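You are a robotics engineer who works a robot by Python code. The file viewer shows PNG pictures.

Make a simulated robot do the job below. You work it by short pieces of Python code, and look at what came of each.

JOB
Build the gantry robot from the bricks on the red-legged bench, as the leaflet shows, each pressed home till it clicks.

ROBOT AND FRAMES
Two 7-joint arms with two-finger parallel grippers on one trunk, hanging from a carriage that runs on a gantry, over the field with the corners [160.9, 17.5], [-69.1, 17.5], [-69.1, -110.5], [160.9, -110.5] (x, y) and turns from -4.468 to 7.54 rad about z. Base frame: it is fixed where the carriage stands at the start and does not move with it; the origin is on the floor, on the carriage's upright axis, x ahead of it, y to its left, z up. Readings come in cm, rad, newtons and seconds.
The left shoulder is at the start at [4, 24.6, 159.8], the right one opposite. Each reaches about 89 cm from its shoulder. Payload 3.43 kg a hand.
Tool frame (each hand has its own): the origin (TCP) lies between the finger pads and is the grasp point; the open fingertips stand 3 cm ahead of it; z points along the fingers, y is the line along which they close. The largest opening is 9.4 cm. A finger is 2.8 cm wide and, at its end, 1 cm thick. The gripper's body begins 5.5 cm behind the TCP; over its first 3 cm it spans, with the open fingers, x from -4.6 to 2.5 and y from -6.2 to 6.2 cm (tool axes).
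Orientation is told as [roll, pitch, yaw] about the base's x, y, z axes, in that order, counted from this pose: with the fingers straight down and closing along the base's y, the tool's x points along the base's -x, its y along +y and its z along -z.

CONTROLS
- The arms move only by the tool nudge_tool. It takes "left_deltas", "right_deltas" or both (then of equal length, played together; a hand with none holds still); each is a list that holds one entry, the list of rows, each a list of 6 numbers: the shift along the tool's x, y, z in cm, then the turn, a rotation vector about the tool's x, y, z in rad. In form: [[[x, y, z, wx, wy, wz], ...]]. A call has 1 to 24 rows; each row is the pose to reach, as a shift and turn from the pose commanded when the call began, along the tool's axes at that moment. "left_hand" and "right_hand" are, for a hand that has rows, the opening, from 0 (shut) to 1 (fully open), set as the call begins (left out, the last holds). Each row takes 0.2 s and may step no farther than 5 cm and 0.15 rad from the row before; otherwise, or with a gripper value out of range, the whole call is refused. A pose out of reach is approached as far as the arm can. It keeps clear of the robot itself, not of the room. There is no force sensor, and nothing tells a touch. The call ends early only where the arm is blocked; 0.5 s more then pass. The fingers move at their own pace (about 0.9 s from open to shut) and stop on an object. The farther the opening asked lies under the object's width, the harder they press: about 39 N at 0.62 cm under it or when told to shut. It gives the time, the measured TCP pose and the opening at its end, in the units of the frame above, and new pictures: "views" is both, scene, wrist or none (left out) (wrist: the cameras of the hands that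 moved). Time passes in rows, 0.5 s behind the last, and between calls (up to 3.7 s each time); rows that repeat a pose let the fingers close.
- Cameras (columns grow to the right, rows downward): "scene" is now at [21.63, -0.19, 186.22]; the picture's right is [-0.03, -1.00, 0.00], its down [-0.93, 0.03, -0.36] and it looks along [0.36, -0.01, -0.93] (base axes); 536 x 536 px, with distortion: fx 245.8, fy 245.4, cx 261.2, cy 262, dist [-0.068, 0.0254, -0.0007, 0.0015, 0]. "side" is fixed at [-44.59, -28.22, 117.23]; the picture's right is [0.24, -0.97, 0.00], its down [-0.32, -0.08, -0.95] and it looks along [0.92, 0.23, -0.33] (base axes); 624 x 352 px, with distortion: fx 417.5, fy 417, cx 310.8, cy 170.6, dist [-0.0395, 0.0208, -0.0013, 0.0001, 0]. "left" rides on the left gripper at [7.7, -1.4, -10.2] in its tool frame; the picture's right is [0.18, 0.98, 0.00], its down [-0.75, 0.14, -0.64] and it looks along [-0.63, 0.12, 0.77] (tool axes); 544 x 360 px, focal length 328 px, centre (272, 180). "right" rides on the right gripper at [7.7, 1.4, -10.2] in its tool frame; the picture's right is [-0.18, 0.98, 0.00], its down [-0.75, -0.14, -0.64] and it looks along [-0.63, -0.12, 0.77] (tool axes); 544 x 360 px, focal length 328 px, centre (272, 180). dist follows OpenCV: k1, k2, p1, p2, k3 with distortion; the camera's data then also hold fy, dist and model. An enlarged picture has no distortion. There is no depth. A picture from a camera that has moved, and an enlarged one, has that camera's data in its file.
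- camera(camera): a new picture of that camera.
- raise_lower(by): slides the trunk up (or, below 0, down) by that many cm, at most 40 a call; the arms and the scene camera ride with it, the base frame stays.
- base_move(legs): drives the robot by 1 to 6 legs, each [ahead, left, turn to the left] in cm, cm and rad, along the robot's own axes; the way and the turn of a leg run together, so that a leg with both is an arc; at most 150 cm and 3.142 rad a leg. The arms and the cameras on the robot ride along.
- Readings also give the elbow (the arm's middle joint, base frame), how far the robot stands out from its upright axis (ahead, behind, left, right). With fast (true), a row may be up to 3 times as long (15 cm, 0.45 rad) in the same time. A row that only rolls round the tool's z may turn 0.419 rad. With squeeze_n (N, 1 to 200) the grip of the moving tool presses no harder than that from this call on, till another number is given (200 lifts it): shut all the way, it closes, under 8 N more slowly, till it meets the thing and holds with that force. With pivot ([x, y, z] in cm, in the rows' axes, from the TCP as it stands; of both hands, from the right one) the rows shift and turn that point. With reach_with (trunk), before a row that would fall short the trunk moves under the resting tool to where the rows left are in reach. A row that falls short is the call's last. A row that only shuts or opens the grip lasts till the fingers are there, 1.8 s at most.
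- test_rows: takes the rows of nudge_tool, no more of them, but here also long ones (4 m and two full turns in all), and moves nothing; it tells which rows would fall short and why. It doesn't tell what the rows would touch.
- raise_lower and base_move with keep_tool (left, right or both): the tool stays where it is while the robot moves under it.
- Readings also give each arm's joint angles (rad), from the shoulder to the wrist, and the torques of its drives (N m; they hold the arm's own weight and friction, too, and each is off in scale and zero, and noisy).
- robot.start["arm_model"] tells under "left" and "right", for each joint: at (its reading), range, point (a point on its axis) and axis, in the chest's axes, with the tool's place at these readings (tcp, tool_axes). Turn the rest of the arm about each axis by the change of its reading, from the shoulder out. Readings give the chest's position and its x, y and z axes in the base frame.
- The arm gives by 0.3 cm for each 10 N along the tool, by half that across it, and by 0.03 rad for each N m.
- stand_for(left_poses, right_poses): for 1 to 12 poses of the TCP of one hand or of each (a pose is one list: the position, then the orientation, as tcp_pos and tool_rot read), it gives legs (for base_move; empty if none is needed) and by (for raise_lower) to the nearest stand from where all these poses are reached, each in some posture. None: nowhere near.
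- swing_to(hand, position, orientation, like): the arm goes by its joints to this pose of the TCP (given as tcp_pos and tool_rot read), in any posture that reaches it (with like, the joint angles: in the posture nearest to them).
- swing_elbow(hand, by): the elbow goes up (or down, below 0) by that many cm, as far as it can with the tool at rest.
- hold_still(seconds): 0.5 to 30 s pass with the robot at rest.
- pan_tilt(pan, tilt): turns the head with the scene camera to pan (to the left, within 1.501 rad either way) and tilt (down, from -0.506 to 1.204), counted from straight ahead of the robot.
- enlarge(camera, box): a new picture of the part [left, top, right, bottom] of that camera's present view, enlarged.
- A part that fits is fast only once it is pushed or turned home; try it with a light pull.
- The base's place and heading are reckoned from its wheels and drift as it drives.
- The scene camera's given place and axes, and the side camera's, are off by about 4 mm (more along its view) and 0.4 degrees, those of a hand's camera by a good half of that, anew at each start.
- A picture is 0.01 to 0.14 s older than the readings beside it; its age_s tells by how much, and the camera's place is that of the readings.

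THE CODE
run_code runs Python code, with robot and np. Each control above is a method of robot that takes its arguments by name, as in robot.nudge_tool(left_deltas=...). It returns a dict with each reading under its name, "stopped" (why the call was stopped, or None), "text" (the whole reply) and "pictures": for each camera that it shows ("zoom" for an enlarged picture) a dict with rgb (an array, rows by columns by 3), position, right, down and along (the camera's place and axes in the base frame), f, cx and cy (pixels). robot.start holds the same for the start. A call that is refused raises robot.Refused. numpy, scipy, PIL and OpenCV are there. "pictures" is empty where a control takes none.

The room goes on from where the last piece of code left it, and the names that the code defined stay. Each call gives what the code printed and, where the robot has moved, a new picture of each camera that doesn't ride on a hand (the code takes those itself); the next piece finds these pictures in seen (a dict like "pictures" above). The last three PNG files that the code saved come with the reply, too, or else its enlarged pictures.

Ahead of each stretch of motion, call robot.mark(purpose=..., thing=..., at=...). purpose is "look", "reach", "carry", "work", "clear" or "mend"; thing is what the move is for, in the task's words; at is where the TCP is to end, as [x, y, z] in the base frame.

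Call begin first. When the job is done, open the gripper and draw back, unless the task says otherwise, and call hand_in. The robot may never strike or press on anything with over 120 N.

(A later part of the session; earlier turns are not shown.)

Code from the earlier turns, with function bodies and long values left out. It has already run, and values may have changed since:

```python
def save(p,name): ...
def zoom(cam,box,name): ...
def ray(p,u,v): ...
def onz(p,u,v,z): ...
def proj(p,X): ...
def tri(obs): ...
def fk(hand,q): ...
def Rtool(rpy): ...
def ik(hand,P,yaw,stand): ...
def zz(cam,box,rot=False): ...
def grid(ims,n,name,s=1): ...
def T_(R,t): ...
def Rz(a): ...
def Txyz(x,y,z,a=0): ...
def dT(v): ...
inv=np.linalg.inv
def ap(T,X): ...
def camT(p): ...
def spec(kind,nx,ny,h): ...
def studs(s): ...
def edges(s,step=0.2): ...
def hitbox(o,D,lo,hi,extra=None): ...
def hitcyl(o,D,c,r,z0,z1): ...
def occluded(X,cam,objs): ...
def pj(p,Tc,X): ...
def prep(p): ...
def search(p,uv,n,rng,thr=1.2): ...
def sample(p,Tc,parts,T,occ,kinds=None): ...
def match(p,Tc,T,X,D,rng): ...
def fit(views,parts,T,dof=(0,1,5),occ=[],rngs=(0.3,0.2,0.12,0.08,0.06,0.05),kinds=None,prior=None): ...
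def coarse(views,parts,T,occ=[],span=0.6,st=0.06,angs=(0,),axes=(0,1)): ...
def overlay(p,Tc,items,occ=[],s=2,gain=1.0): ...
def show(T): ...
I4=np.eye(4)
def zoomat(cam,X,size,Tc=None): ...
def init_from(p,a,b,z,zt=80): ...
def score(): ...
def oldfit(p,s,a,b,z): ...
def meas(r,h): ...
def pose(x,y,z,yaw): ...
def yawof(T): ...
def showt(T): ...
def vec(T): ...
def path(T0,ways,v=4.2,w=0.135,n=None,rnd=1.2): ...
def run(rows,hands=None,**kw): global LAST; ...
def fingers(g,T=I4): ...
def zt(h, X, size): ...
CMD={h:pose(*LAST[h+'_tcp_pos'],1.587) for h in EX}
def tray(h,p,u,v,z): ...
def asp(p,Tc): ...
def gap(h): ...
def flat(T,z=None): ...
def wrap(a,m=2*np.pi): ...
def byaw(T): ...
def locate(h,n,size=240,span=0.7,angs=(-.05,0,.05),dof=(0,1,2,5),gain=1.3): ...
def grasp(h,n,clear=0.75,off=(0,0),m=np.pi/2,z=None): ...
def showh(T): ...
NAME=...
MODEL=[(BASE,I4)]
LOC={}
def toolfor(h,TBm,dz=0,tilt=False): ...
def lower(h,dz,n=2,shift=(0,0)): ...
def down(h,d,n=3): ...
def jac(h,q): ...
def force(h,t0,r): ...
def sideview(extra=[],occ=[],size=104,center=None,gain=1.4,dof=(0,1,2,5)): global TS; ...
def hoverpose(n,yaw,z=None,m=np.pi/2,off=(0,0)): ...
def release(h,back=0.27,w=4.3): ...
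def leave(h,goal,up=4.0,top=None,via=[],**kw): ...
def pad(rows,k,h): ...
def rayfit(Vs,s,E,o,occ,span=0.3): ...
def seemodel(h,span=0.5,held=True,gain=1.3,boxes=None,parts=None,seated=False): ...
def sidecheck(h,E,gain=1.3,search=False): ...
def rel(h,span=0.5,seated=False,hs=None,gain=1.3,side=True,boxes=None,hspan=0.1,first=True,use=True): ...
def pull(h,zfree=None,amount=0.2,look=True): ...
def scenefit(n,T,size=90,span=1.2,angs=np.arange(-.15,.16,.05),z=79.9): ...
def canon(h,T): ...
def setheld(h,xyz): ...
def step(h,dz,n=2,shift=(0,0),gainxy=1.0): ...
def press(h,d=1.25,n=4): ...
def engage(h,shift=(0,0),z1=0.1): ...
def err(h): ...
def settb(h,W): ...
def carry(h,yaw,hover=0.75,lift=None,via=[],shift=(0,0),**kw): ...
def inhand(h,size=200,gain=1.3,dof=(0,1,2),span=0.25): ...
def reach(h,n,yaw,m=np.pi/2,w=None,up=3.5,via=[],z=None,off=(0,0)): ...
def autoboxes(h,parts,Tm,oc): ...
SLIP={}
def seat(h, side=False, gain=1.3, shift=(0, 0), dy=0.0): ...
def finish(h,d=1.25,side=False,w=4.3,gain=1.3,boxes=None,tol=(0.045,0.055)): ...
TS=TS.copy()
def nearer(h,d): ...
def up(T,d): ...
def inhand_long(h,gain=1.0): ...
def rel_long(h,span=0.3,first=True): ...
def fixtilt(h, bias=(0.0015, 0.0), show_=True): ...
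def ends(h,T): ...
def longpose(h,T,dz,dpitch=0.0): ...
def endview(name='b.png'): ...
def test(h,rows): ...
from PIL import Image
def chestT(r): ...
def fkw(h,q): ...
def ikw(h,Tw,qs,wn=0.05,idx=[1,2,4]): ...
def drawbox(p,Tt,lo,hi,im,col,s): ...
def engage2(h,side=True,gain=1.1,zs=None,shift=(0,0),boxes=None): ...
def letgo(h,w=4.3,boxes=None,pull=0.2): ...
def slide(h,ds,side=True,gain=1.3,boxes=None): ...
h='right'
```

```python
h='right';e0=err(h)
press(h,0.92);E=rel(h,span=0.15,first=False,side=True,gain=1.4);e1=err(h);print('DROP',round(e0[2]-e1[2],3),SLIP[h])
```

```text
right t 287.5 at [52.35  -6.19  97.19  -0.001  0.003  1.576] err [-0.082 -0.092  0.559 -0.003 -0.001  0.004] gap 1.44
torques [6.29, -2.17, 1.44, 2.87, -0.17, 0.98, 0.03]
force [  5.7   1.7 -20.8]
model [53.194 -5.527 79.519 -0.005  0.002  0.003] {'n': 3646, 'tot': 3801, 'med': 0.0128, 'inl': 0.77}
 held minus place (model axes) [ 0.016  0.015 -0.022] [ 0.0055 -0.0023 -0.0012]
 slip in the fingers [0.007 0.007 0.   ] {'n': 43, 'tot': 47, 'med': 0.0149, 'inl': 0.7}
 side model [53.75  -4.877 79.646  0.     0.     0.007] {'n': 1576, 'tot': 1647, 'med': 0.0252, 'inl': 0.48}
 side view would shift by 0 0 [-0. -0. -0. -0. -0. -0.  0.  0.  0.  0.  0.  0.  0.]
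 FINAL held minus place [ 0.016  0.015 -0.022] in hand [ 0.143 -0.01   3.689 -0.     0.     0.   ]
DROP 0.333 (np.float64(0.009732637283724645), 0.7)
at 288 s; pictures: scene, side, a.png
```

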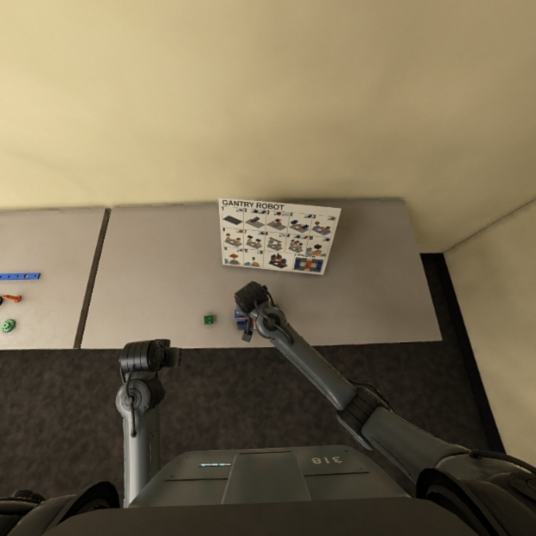

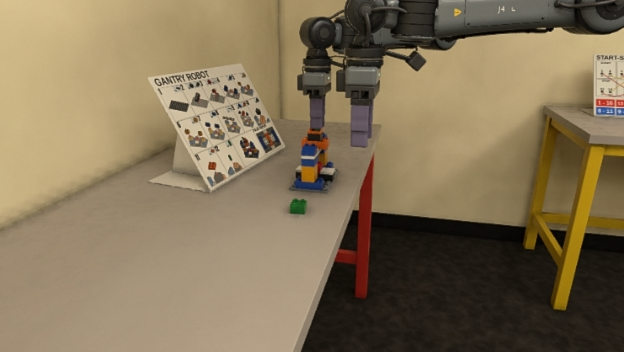

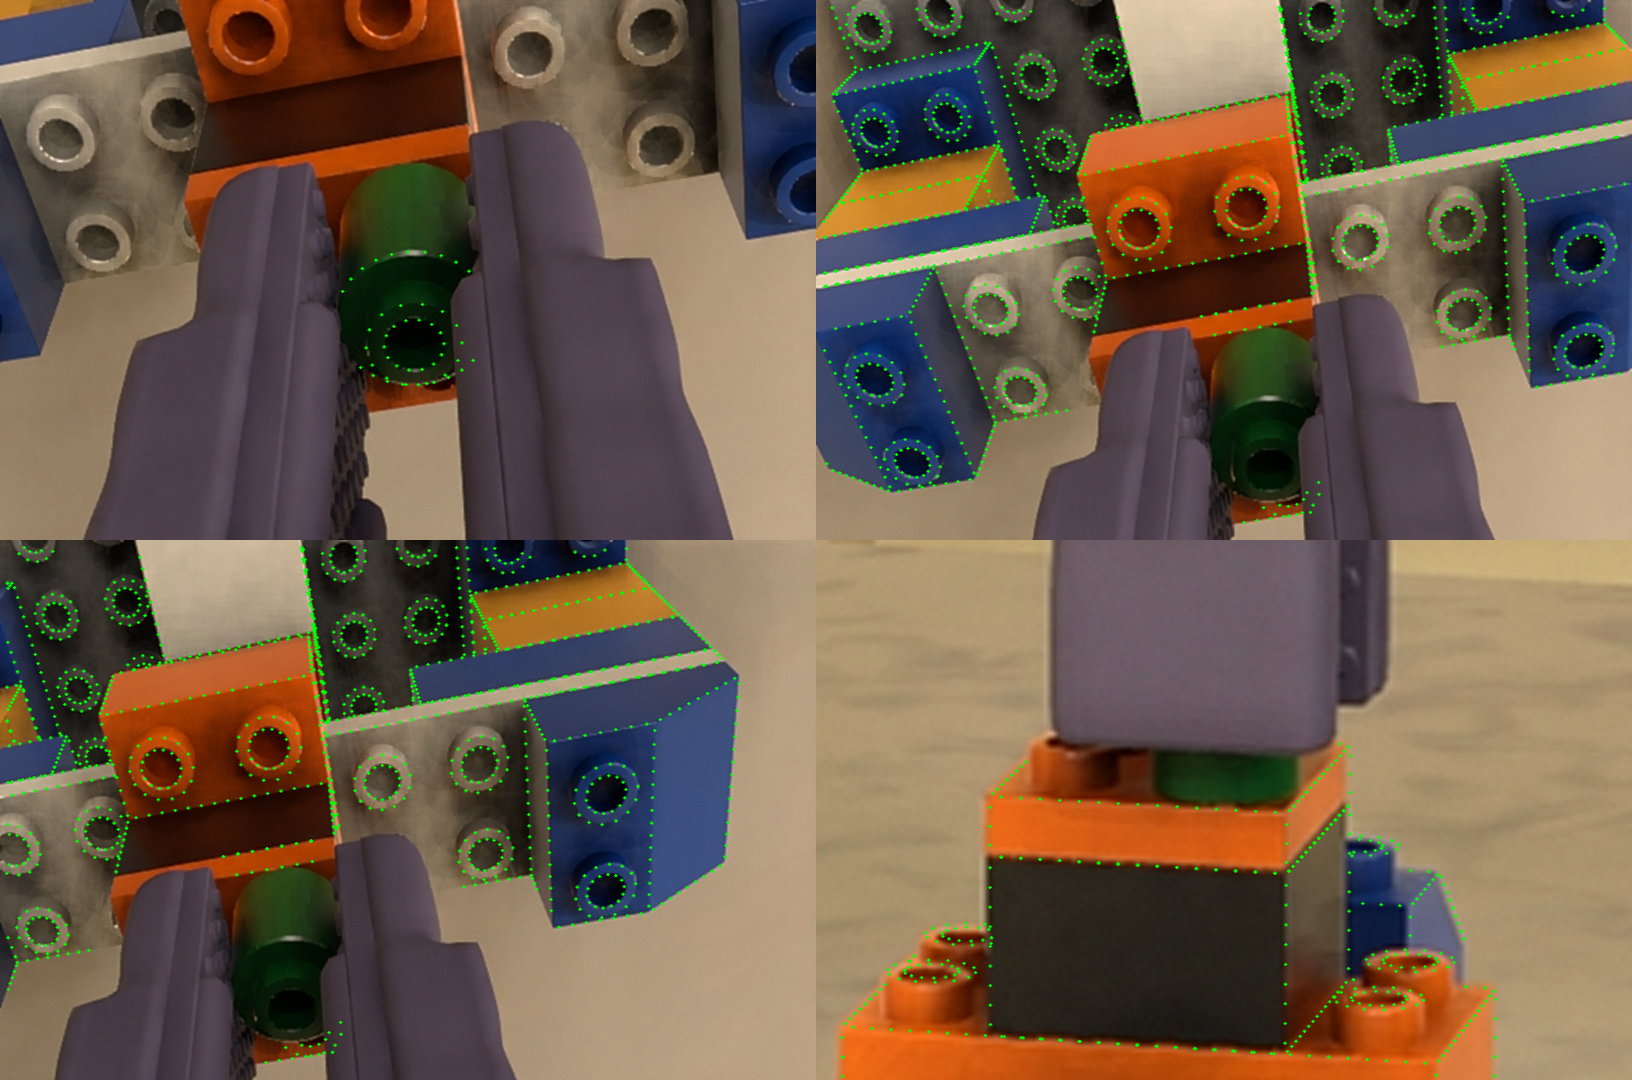

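```python
h='right'
letgo(h,w=3.4,pull=0.16)
a=zoomat('side',ap(TS,np.array([0,0,11.])),104)['rgb'];Image.fromarray(a).resize((1872,1050),Image.LANCZOS).save('a.png')
p=robot.enlarge(camera='right',box=[120,0,420,200])['pictures']['zoom']['rgb'];Image.fromarray(np.clip(p*1.3,0,255).astype(np.uint8)).resize((1088,720),Image.LANCZOS).save('b.png')
```

```text
right t 288.3 at [52.4   -6.32  97.39  -0.003  0.002  1.576] err [-0.032 -0.222 -0.056 -0.002 -0.003  0.004] gap 1.44
torques [10.6, -7.3, 0.79, 9.85, -0.17, -0.06, -0.01]
model [53.113 -5.612 80.318 -0.012  0.008  0.004] {'n': 3767, 'tot': 3918, 'med': 0.0128, 'inl': 0.75}
 held minus place (model axes) [0.001 0.001 0.008] [ 0.0063 -0.0058 -0.0018]
PULL: model moved in the hand by [-0.081 -0.084 -0.017 -0.006  0.006  0.002]
right t 288.8 at [52.36  -6.24  97.21  -0.002 -0.001  1.575] err [-0.072 -0.142 -0.093  0.001 -0.002  0.003] gap 1.44
right t 289.8 at [52.42  -6.25  97.31  -0.    -0.001  1.575] err [-0.012 -0.152  0.007  0.001  0.     0.003] gap 3.47
at 290 s; pictures: scene, side, a.png, b.png
```

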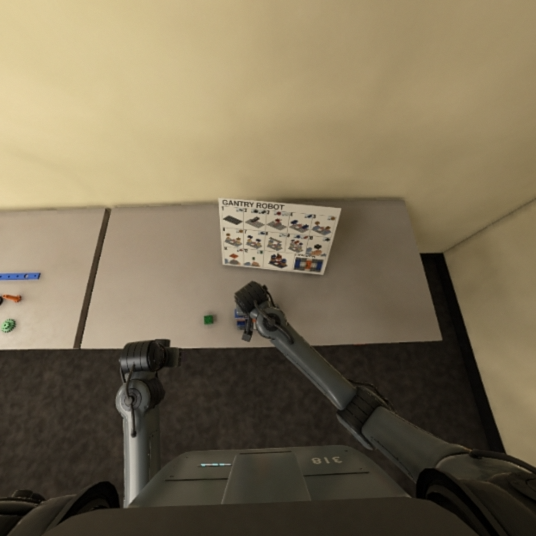

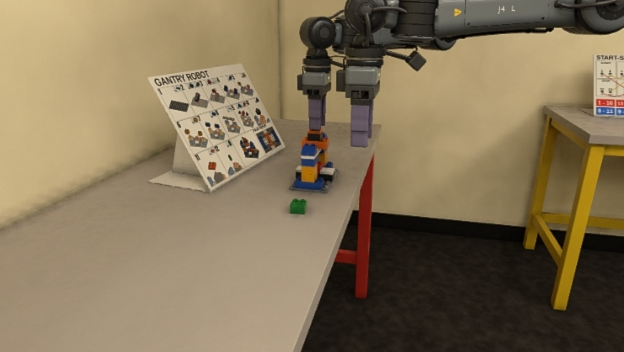

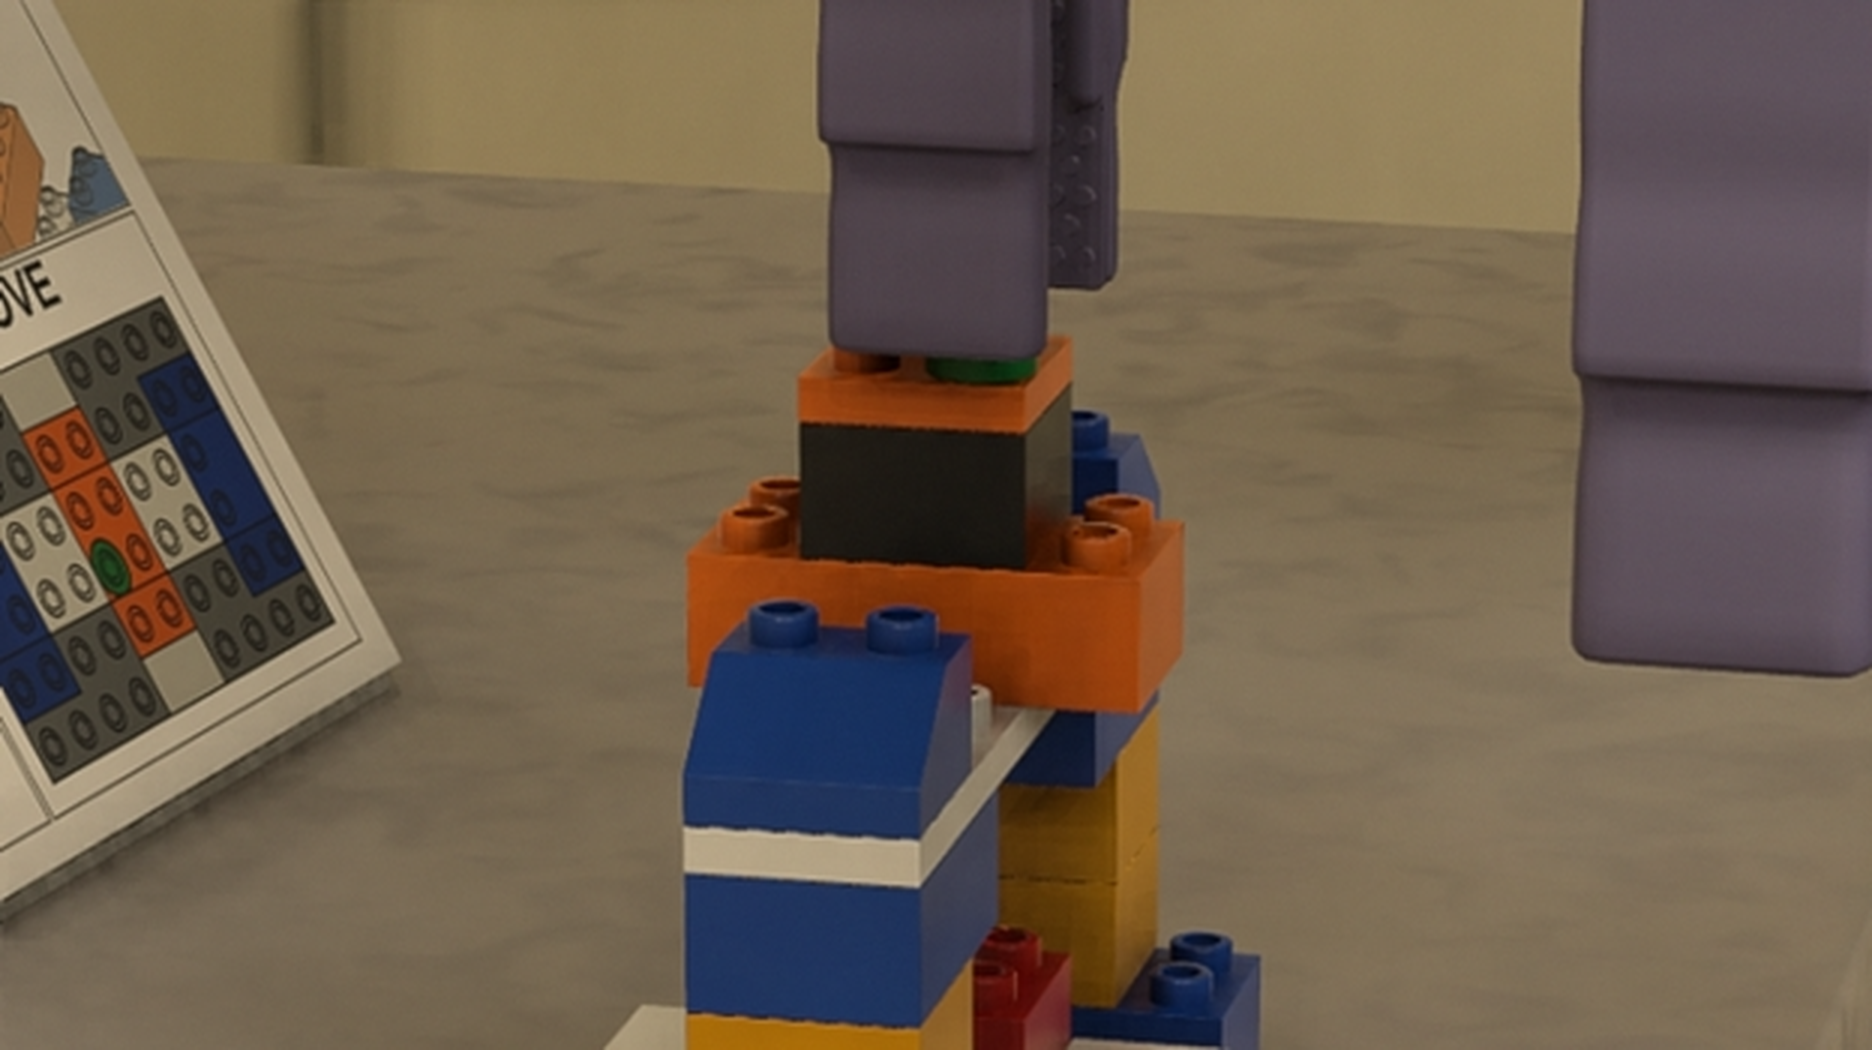

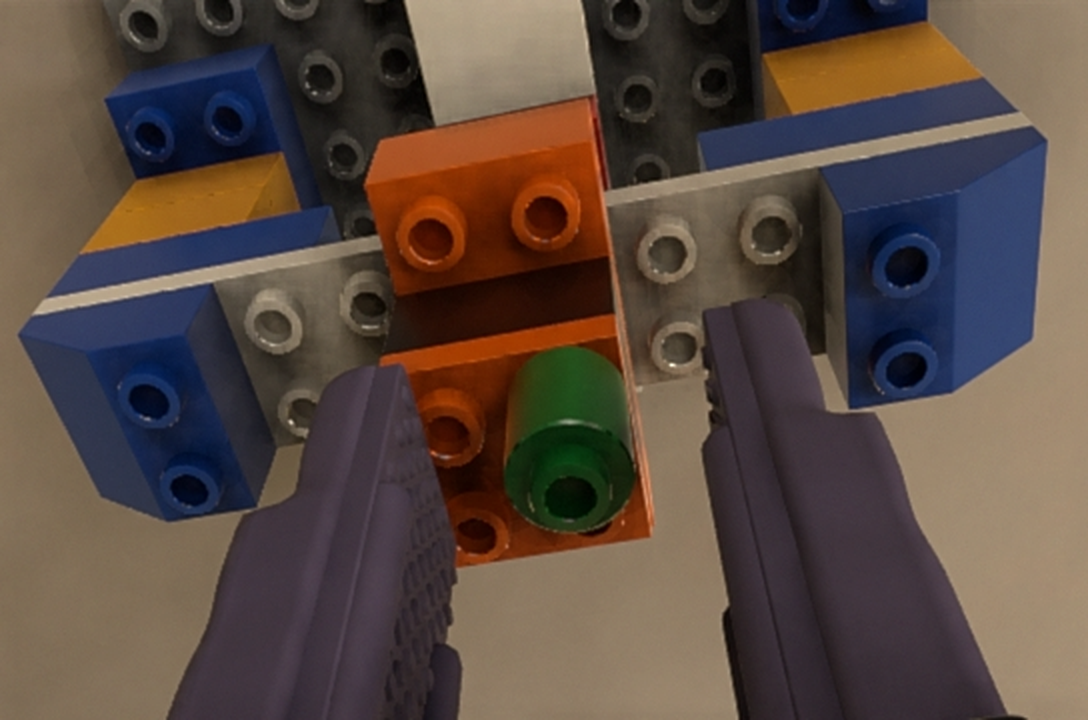

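```python
h='right';park=pose(78,-20,102,np.pi/2)
rows=leave(h,park,up=4.0);t=test(h,rows);print(t);assert 'every row' in t
robot.mark(purpose='clear',thing=NAME['cyl'],at=[78.,-20.,102.])
run({h:rows},{h:0.6})
a=zoomat('side',ap(TS,np.array([0,0,7.5])),150)['rgb'];Image.fromarray(np.clip(a*1.2,0,255).astype(np.uint8)).resize((1872,1050),Image.LANCZOS).save('a.png')
p=robot.enlarge(camera='scene',box=[213,272,303,362])['pictures']['zoom']['rgb'];q=robot.enlarge(camera='scene',box=[235,190,325,280])['pictures']['zoom']['rgb']
Image.fromarray(np.clip(np.hstack([p,q])*1.3,0,255).astype(np.uint8)).resize((1930,965),Image.LANCZOS).save('b.png')
```

```text
every row is in reach
right t 292.4 at [ 78.1   -20.27  101.96   -0.     -0.001   1.575] err [ 0.1   -0.27  -0.04   0.001  0.     0.004] gap 5.63
at 292 s; pictures: scene, side, a.png, b.png
```

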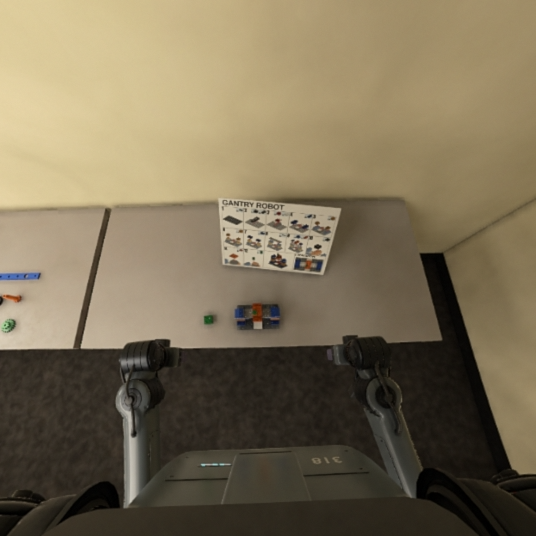

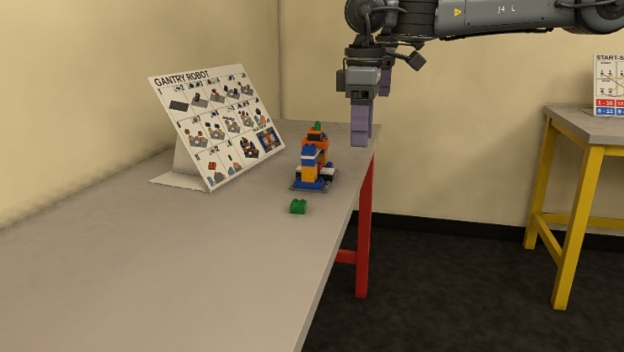

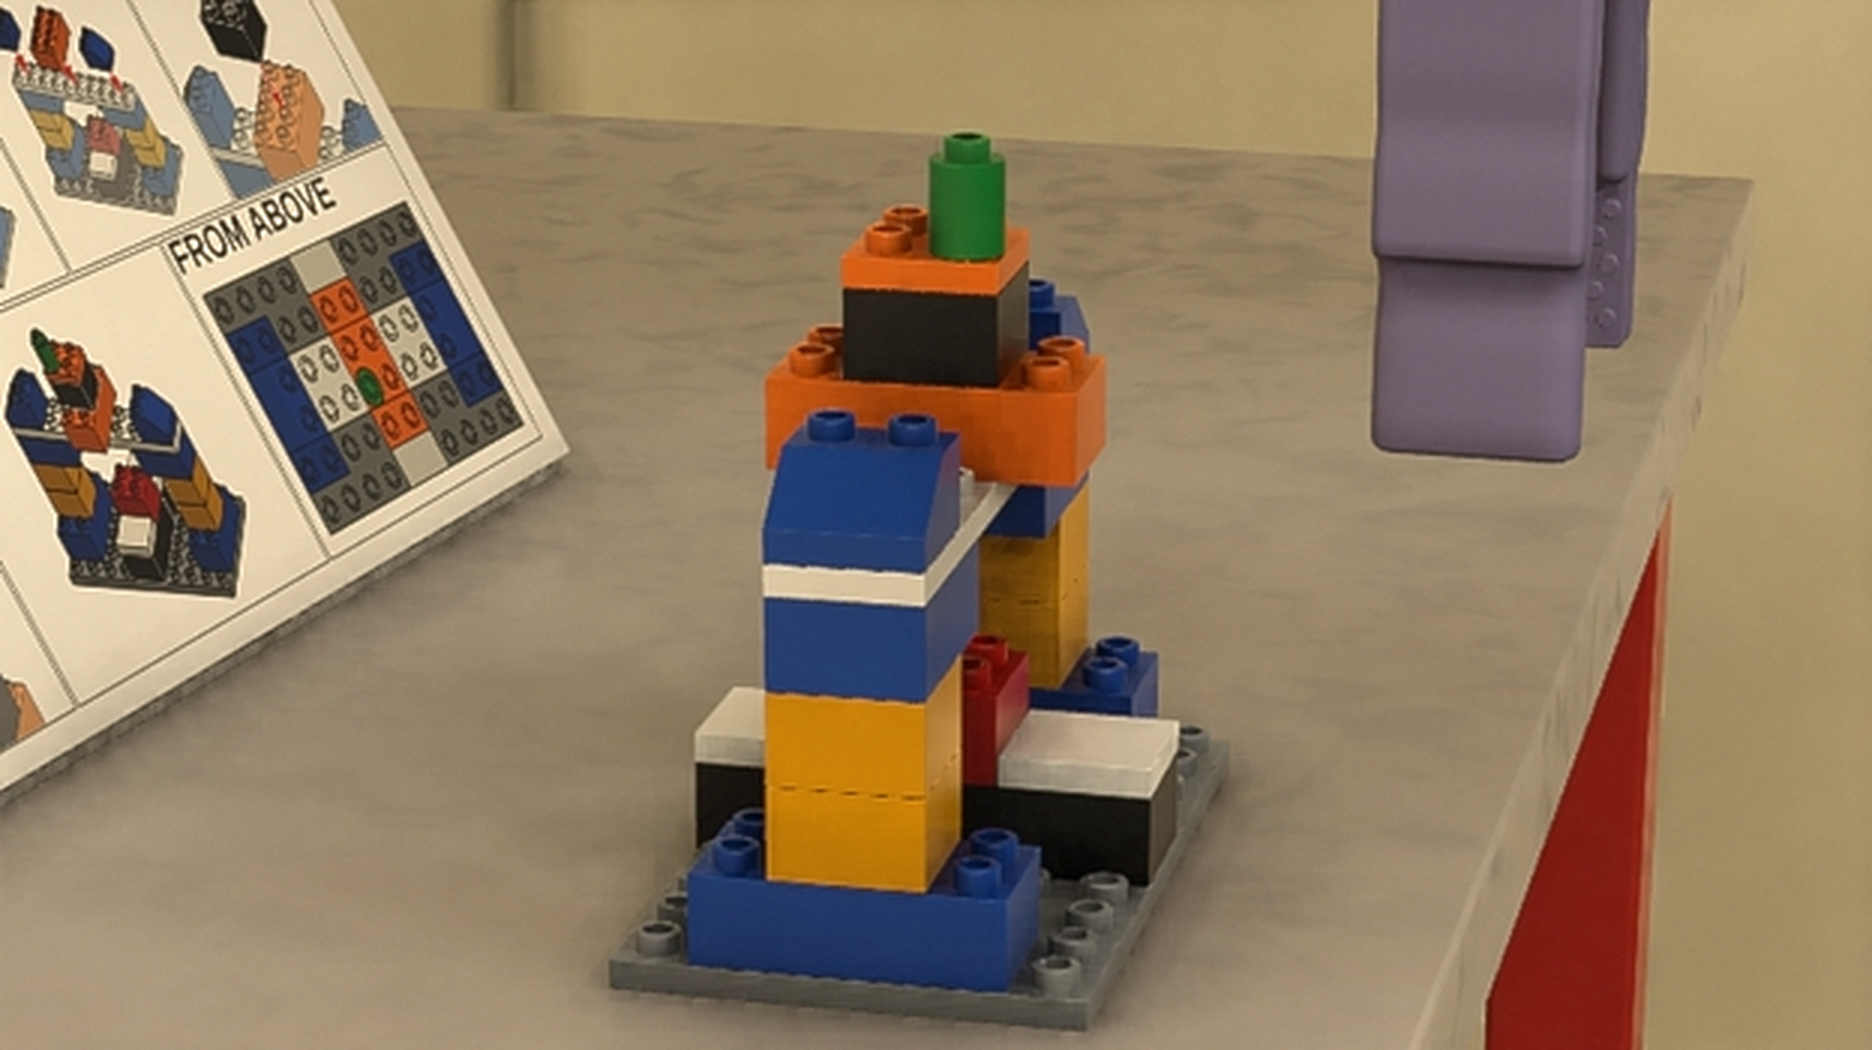

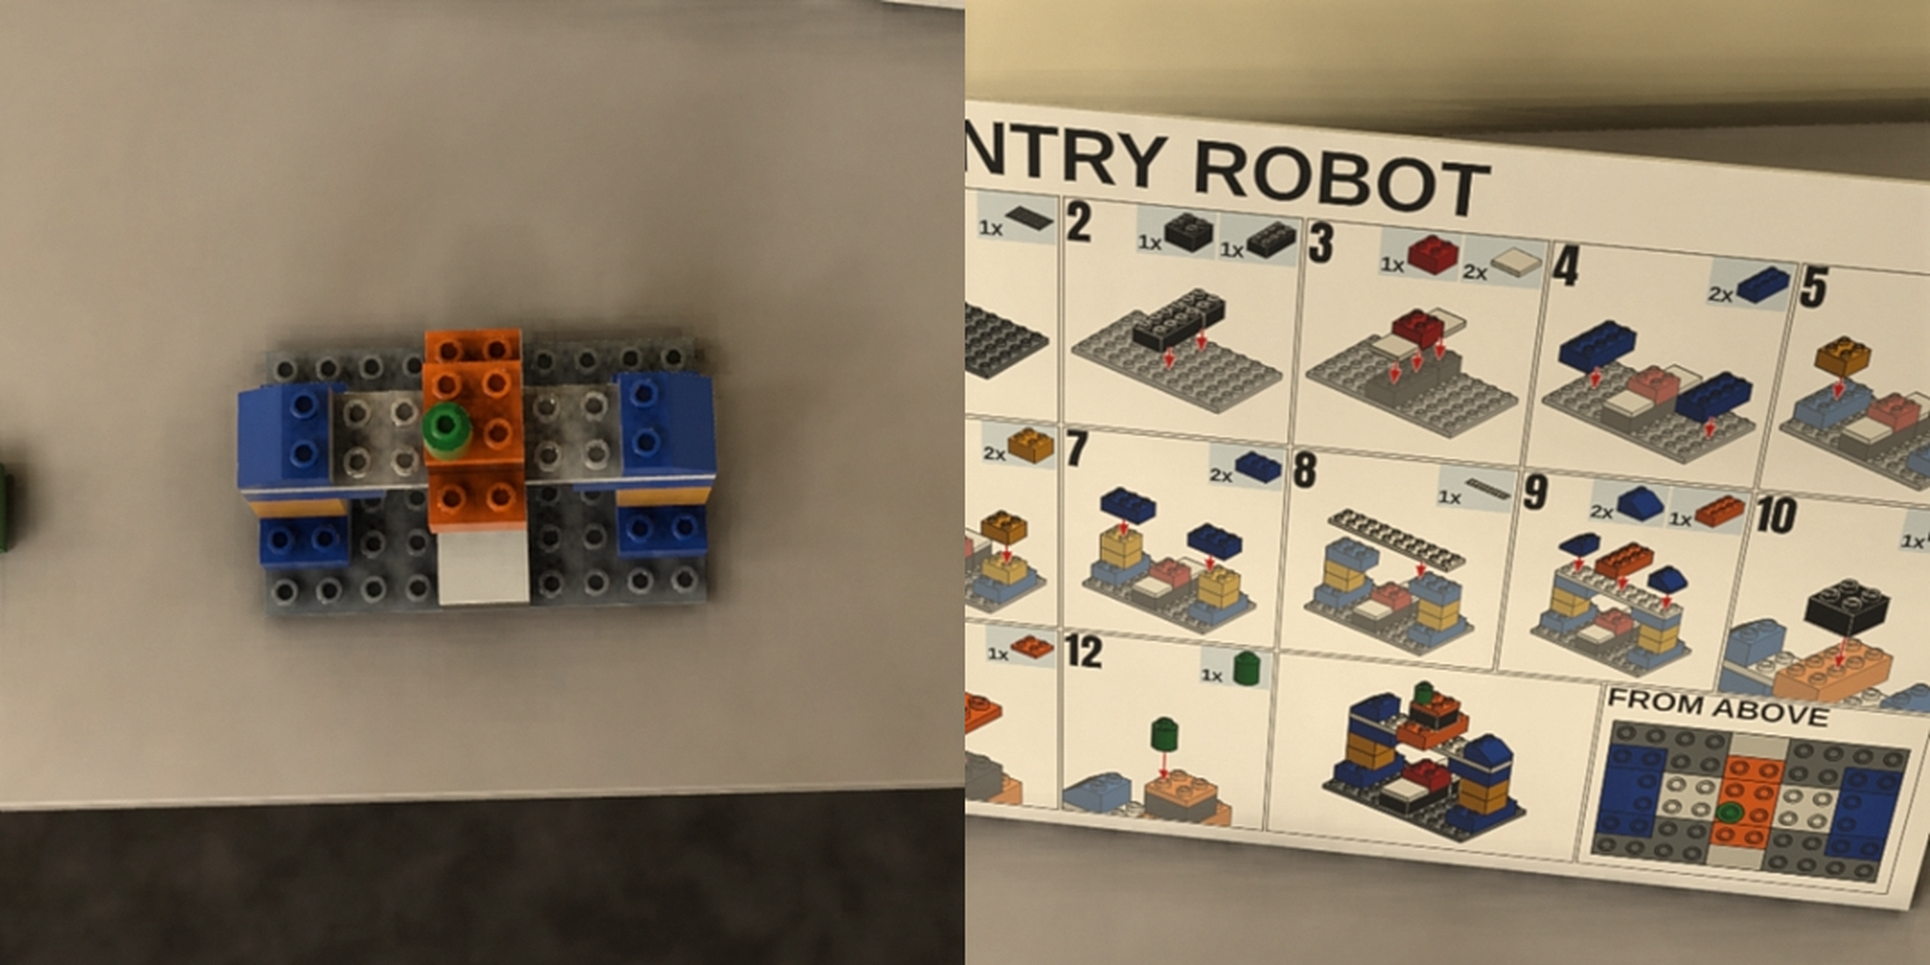

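```python
a=zoomat('side',ap(TS,np.array([0,0,11.])),104);b=zoomat('side',ap(TS,np.array([-3,0,3.5])),104)
V=[(a,camT(a)),(b,camT(b))]
T1=coarse(V,MODEL,TS,[],span=0.3,st=0.06,axes=(1,2));T1,info=fit(V,MODEL,T1,dof=(0,1,2,3,5),occ=[],rngs=(.12,.1,.08,.08,.06));print(show(T1),info,len(MODEL))
names=list(LOC.keys())
for (s_,T_1) in MODEL[-8:]:
    oc=[(s2,T1@T2) for s2,T2 in MODEL if T2 is not T_1]
    try:
        T,i=fit(V,[(s_,I4)],T1@T_1,dof=(2,),occ=oc,rngs=(.15,.1,.08,.06));print(T_1[:3,3].round(2),s_['kind'],'height off by',round((inv(T1)@T)[2,3]-T_1[2,3],3),i)
    except Exception as e: print(T_1[:3,3],e)
i1=overlay(a,camT(a),[(MODEL,T1)],[],s=3,gain=1.2)[:,500:1400];i2=overlay(b,camT(b),[(MODEL,T1)],[],s=3,gain=1.2)[:,500:1400]
Image.fromarray(np.hstack([i1,i2])).save('a.png')
q=robot.enlarge(camera='scene',box=[215,190,305,280])['pictures']['zoom']['rgb']
Image.fromarray(np.clip(q[100:300,:400]*1.7,0,255).astype(np.uint8)).resize((1800,900),Image.LANCZOS).save('b.png')
```

```text
[53.416 -4.949 79.76  -0.005 -0.     0.01 ] {'n': 3064, 'tot': 3187, 'med': 0.0154, 'inl': 0.65} 21
[5.6 0.  6.4] brick height off by -0.001 {'n': 72, 'tot': 72, 'med': 0.0039, 'inl': 0.93}
[0.   0.   8.32] brick height off by 0.01 {'n': 238, 'tot': 238, 'med': 0.0058, 'inl': 0.92}
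[0.   0.   8.96] brick height off by 0.005 {'n': 253, 'tot': 263, 'med': 0.0124, 'inl': 0.66}
[-6.4   0.    8.96] slope height off by -0.004 {'n': 303, 'tot': 324, 'med': 0.0153, 'inl': 0.72}
[6.4  0.   8.96] slope height off by -0.037 {'n': 39, 'tot': 39, 'med': 0.0071, 'inl': 0.74}
[ 0.    0.   10.88] brick height off by 0.013 {'n': 84, 'tot': 87, 'med': 0.0136, 'inl': 0.86}
[ 0.   0.  12.8] brick height off by 0.009 {'n': 132, 'tot': 138, 'med': 0.0185, 'inl': 0.57}
[-0.8  -0.8  13.44] round height off by -0.015 {'n': 53, 'tot': 54, 'med': 0.0242, 'inl': 0.52}
at 292 s; pictures: a.png, b.png
```

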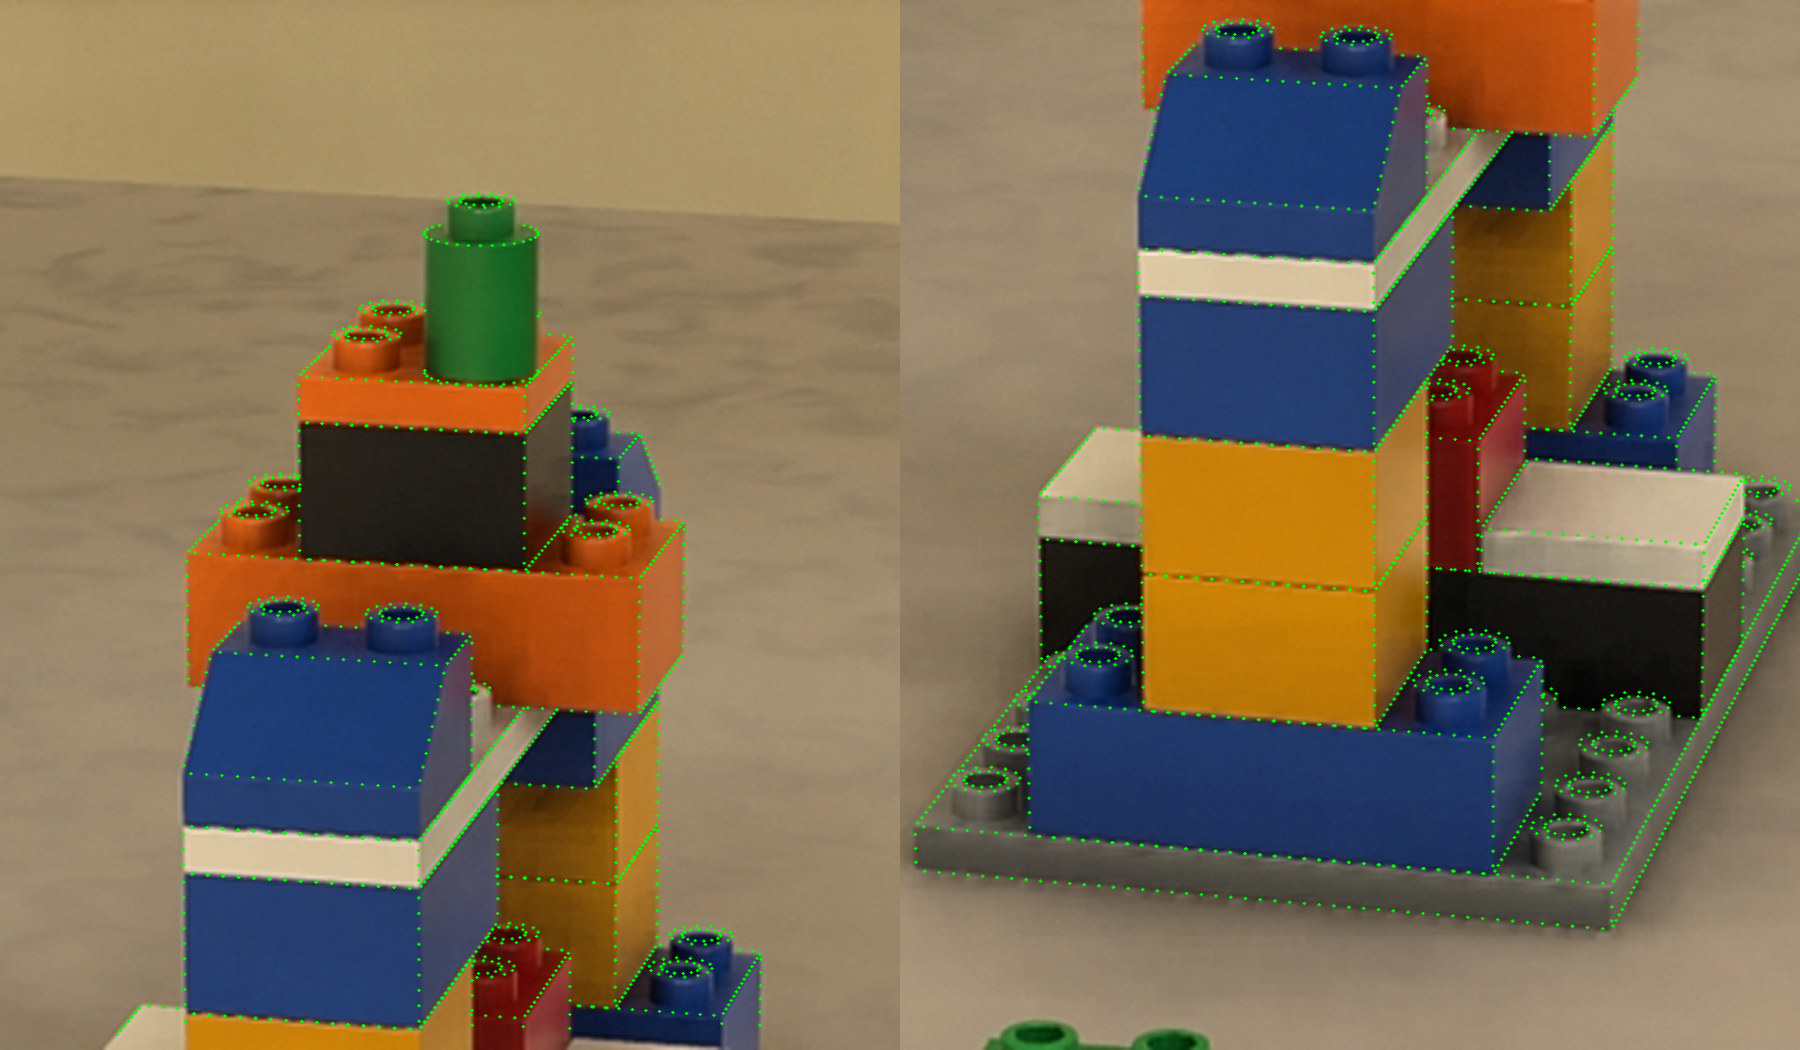

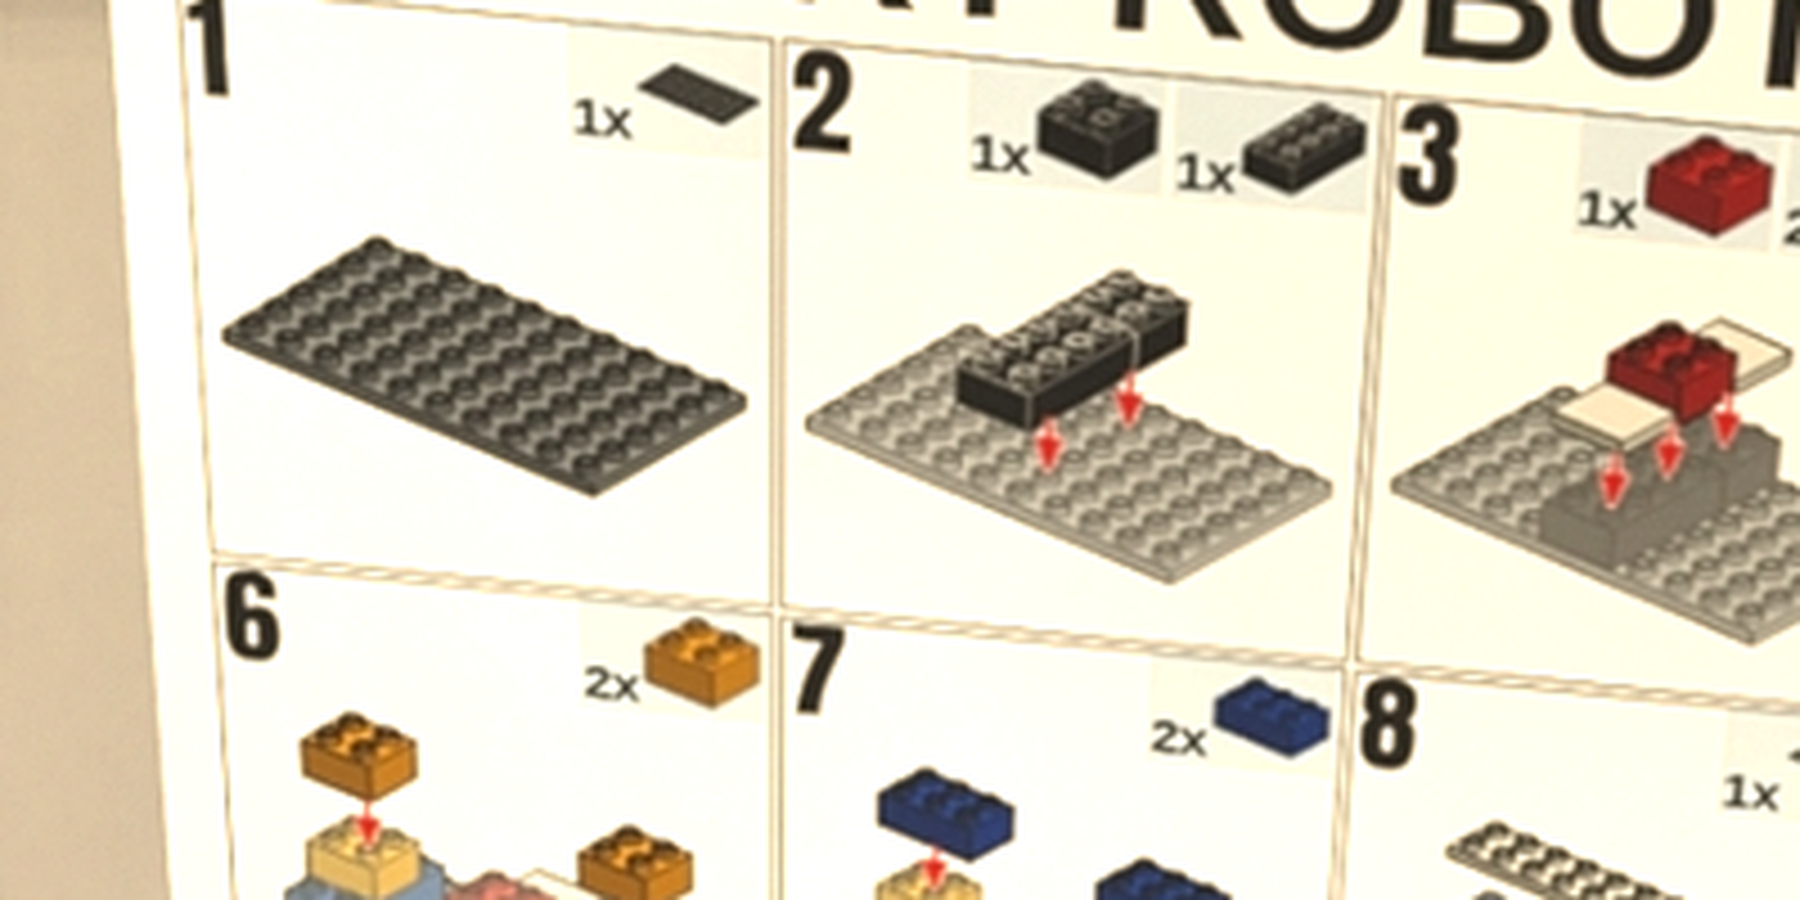

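Request:
hand_in()

```text
Handed in.
```

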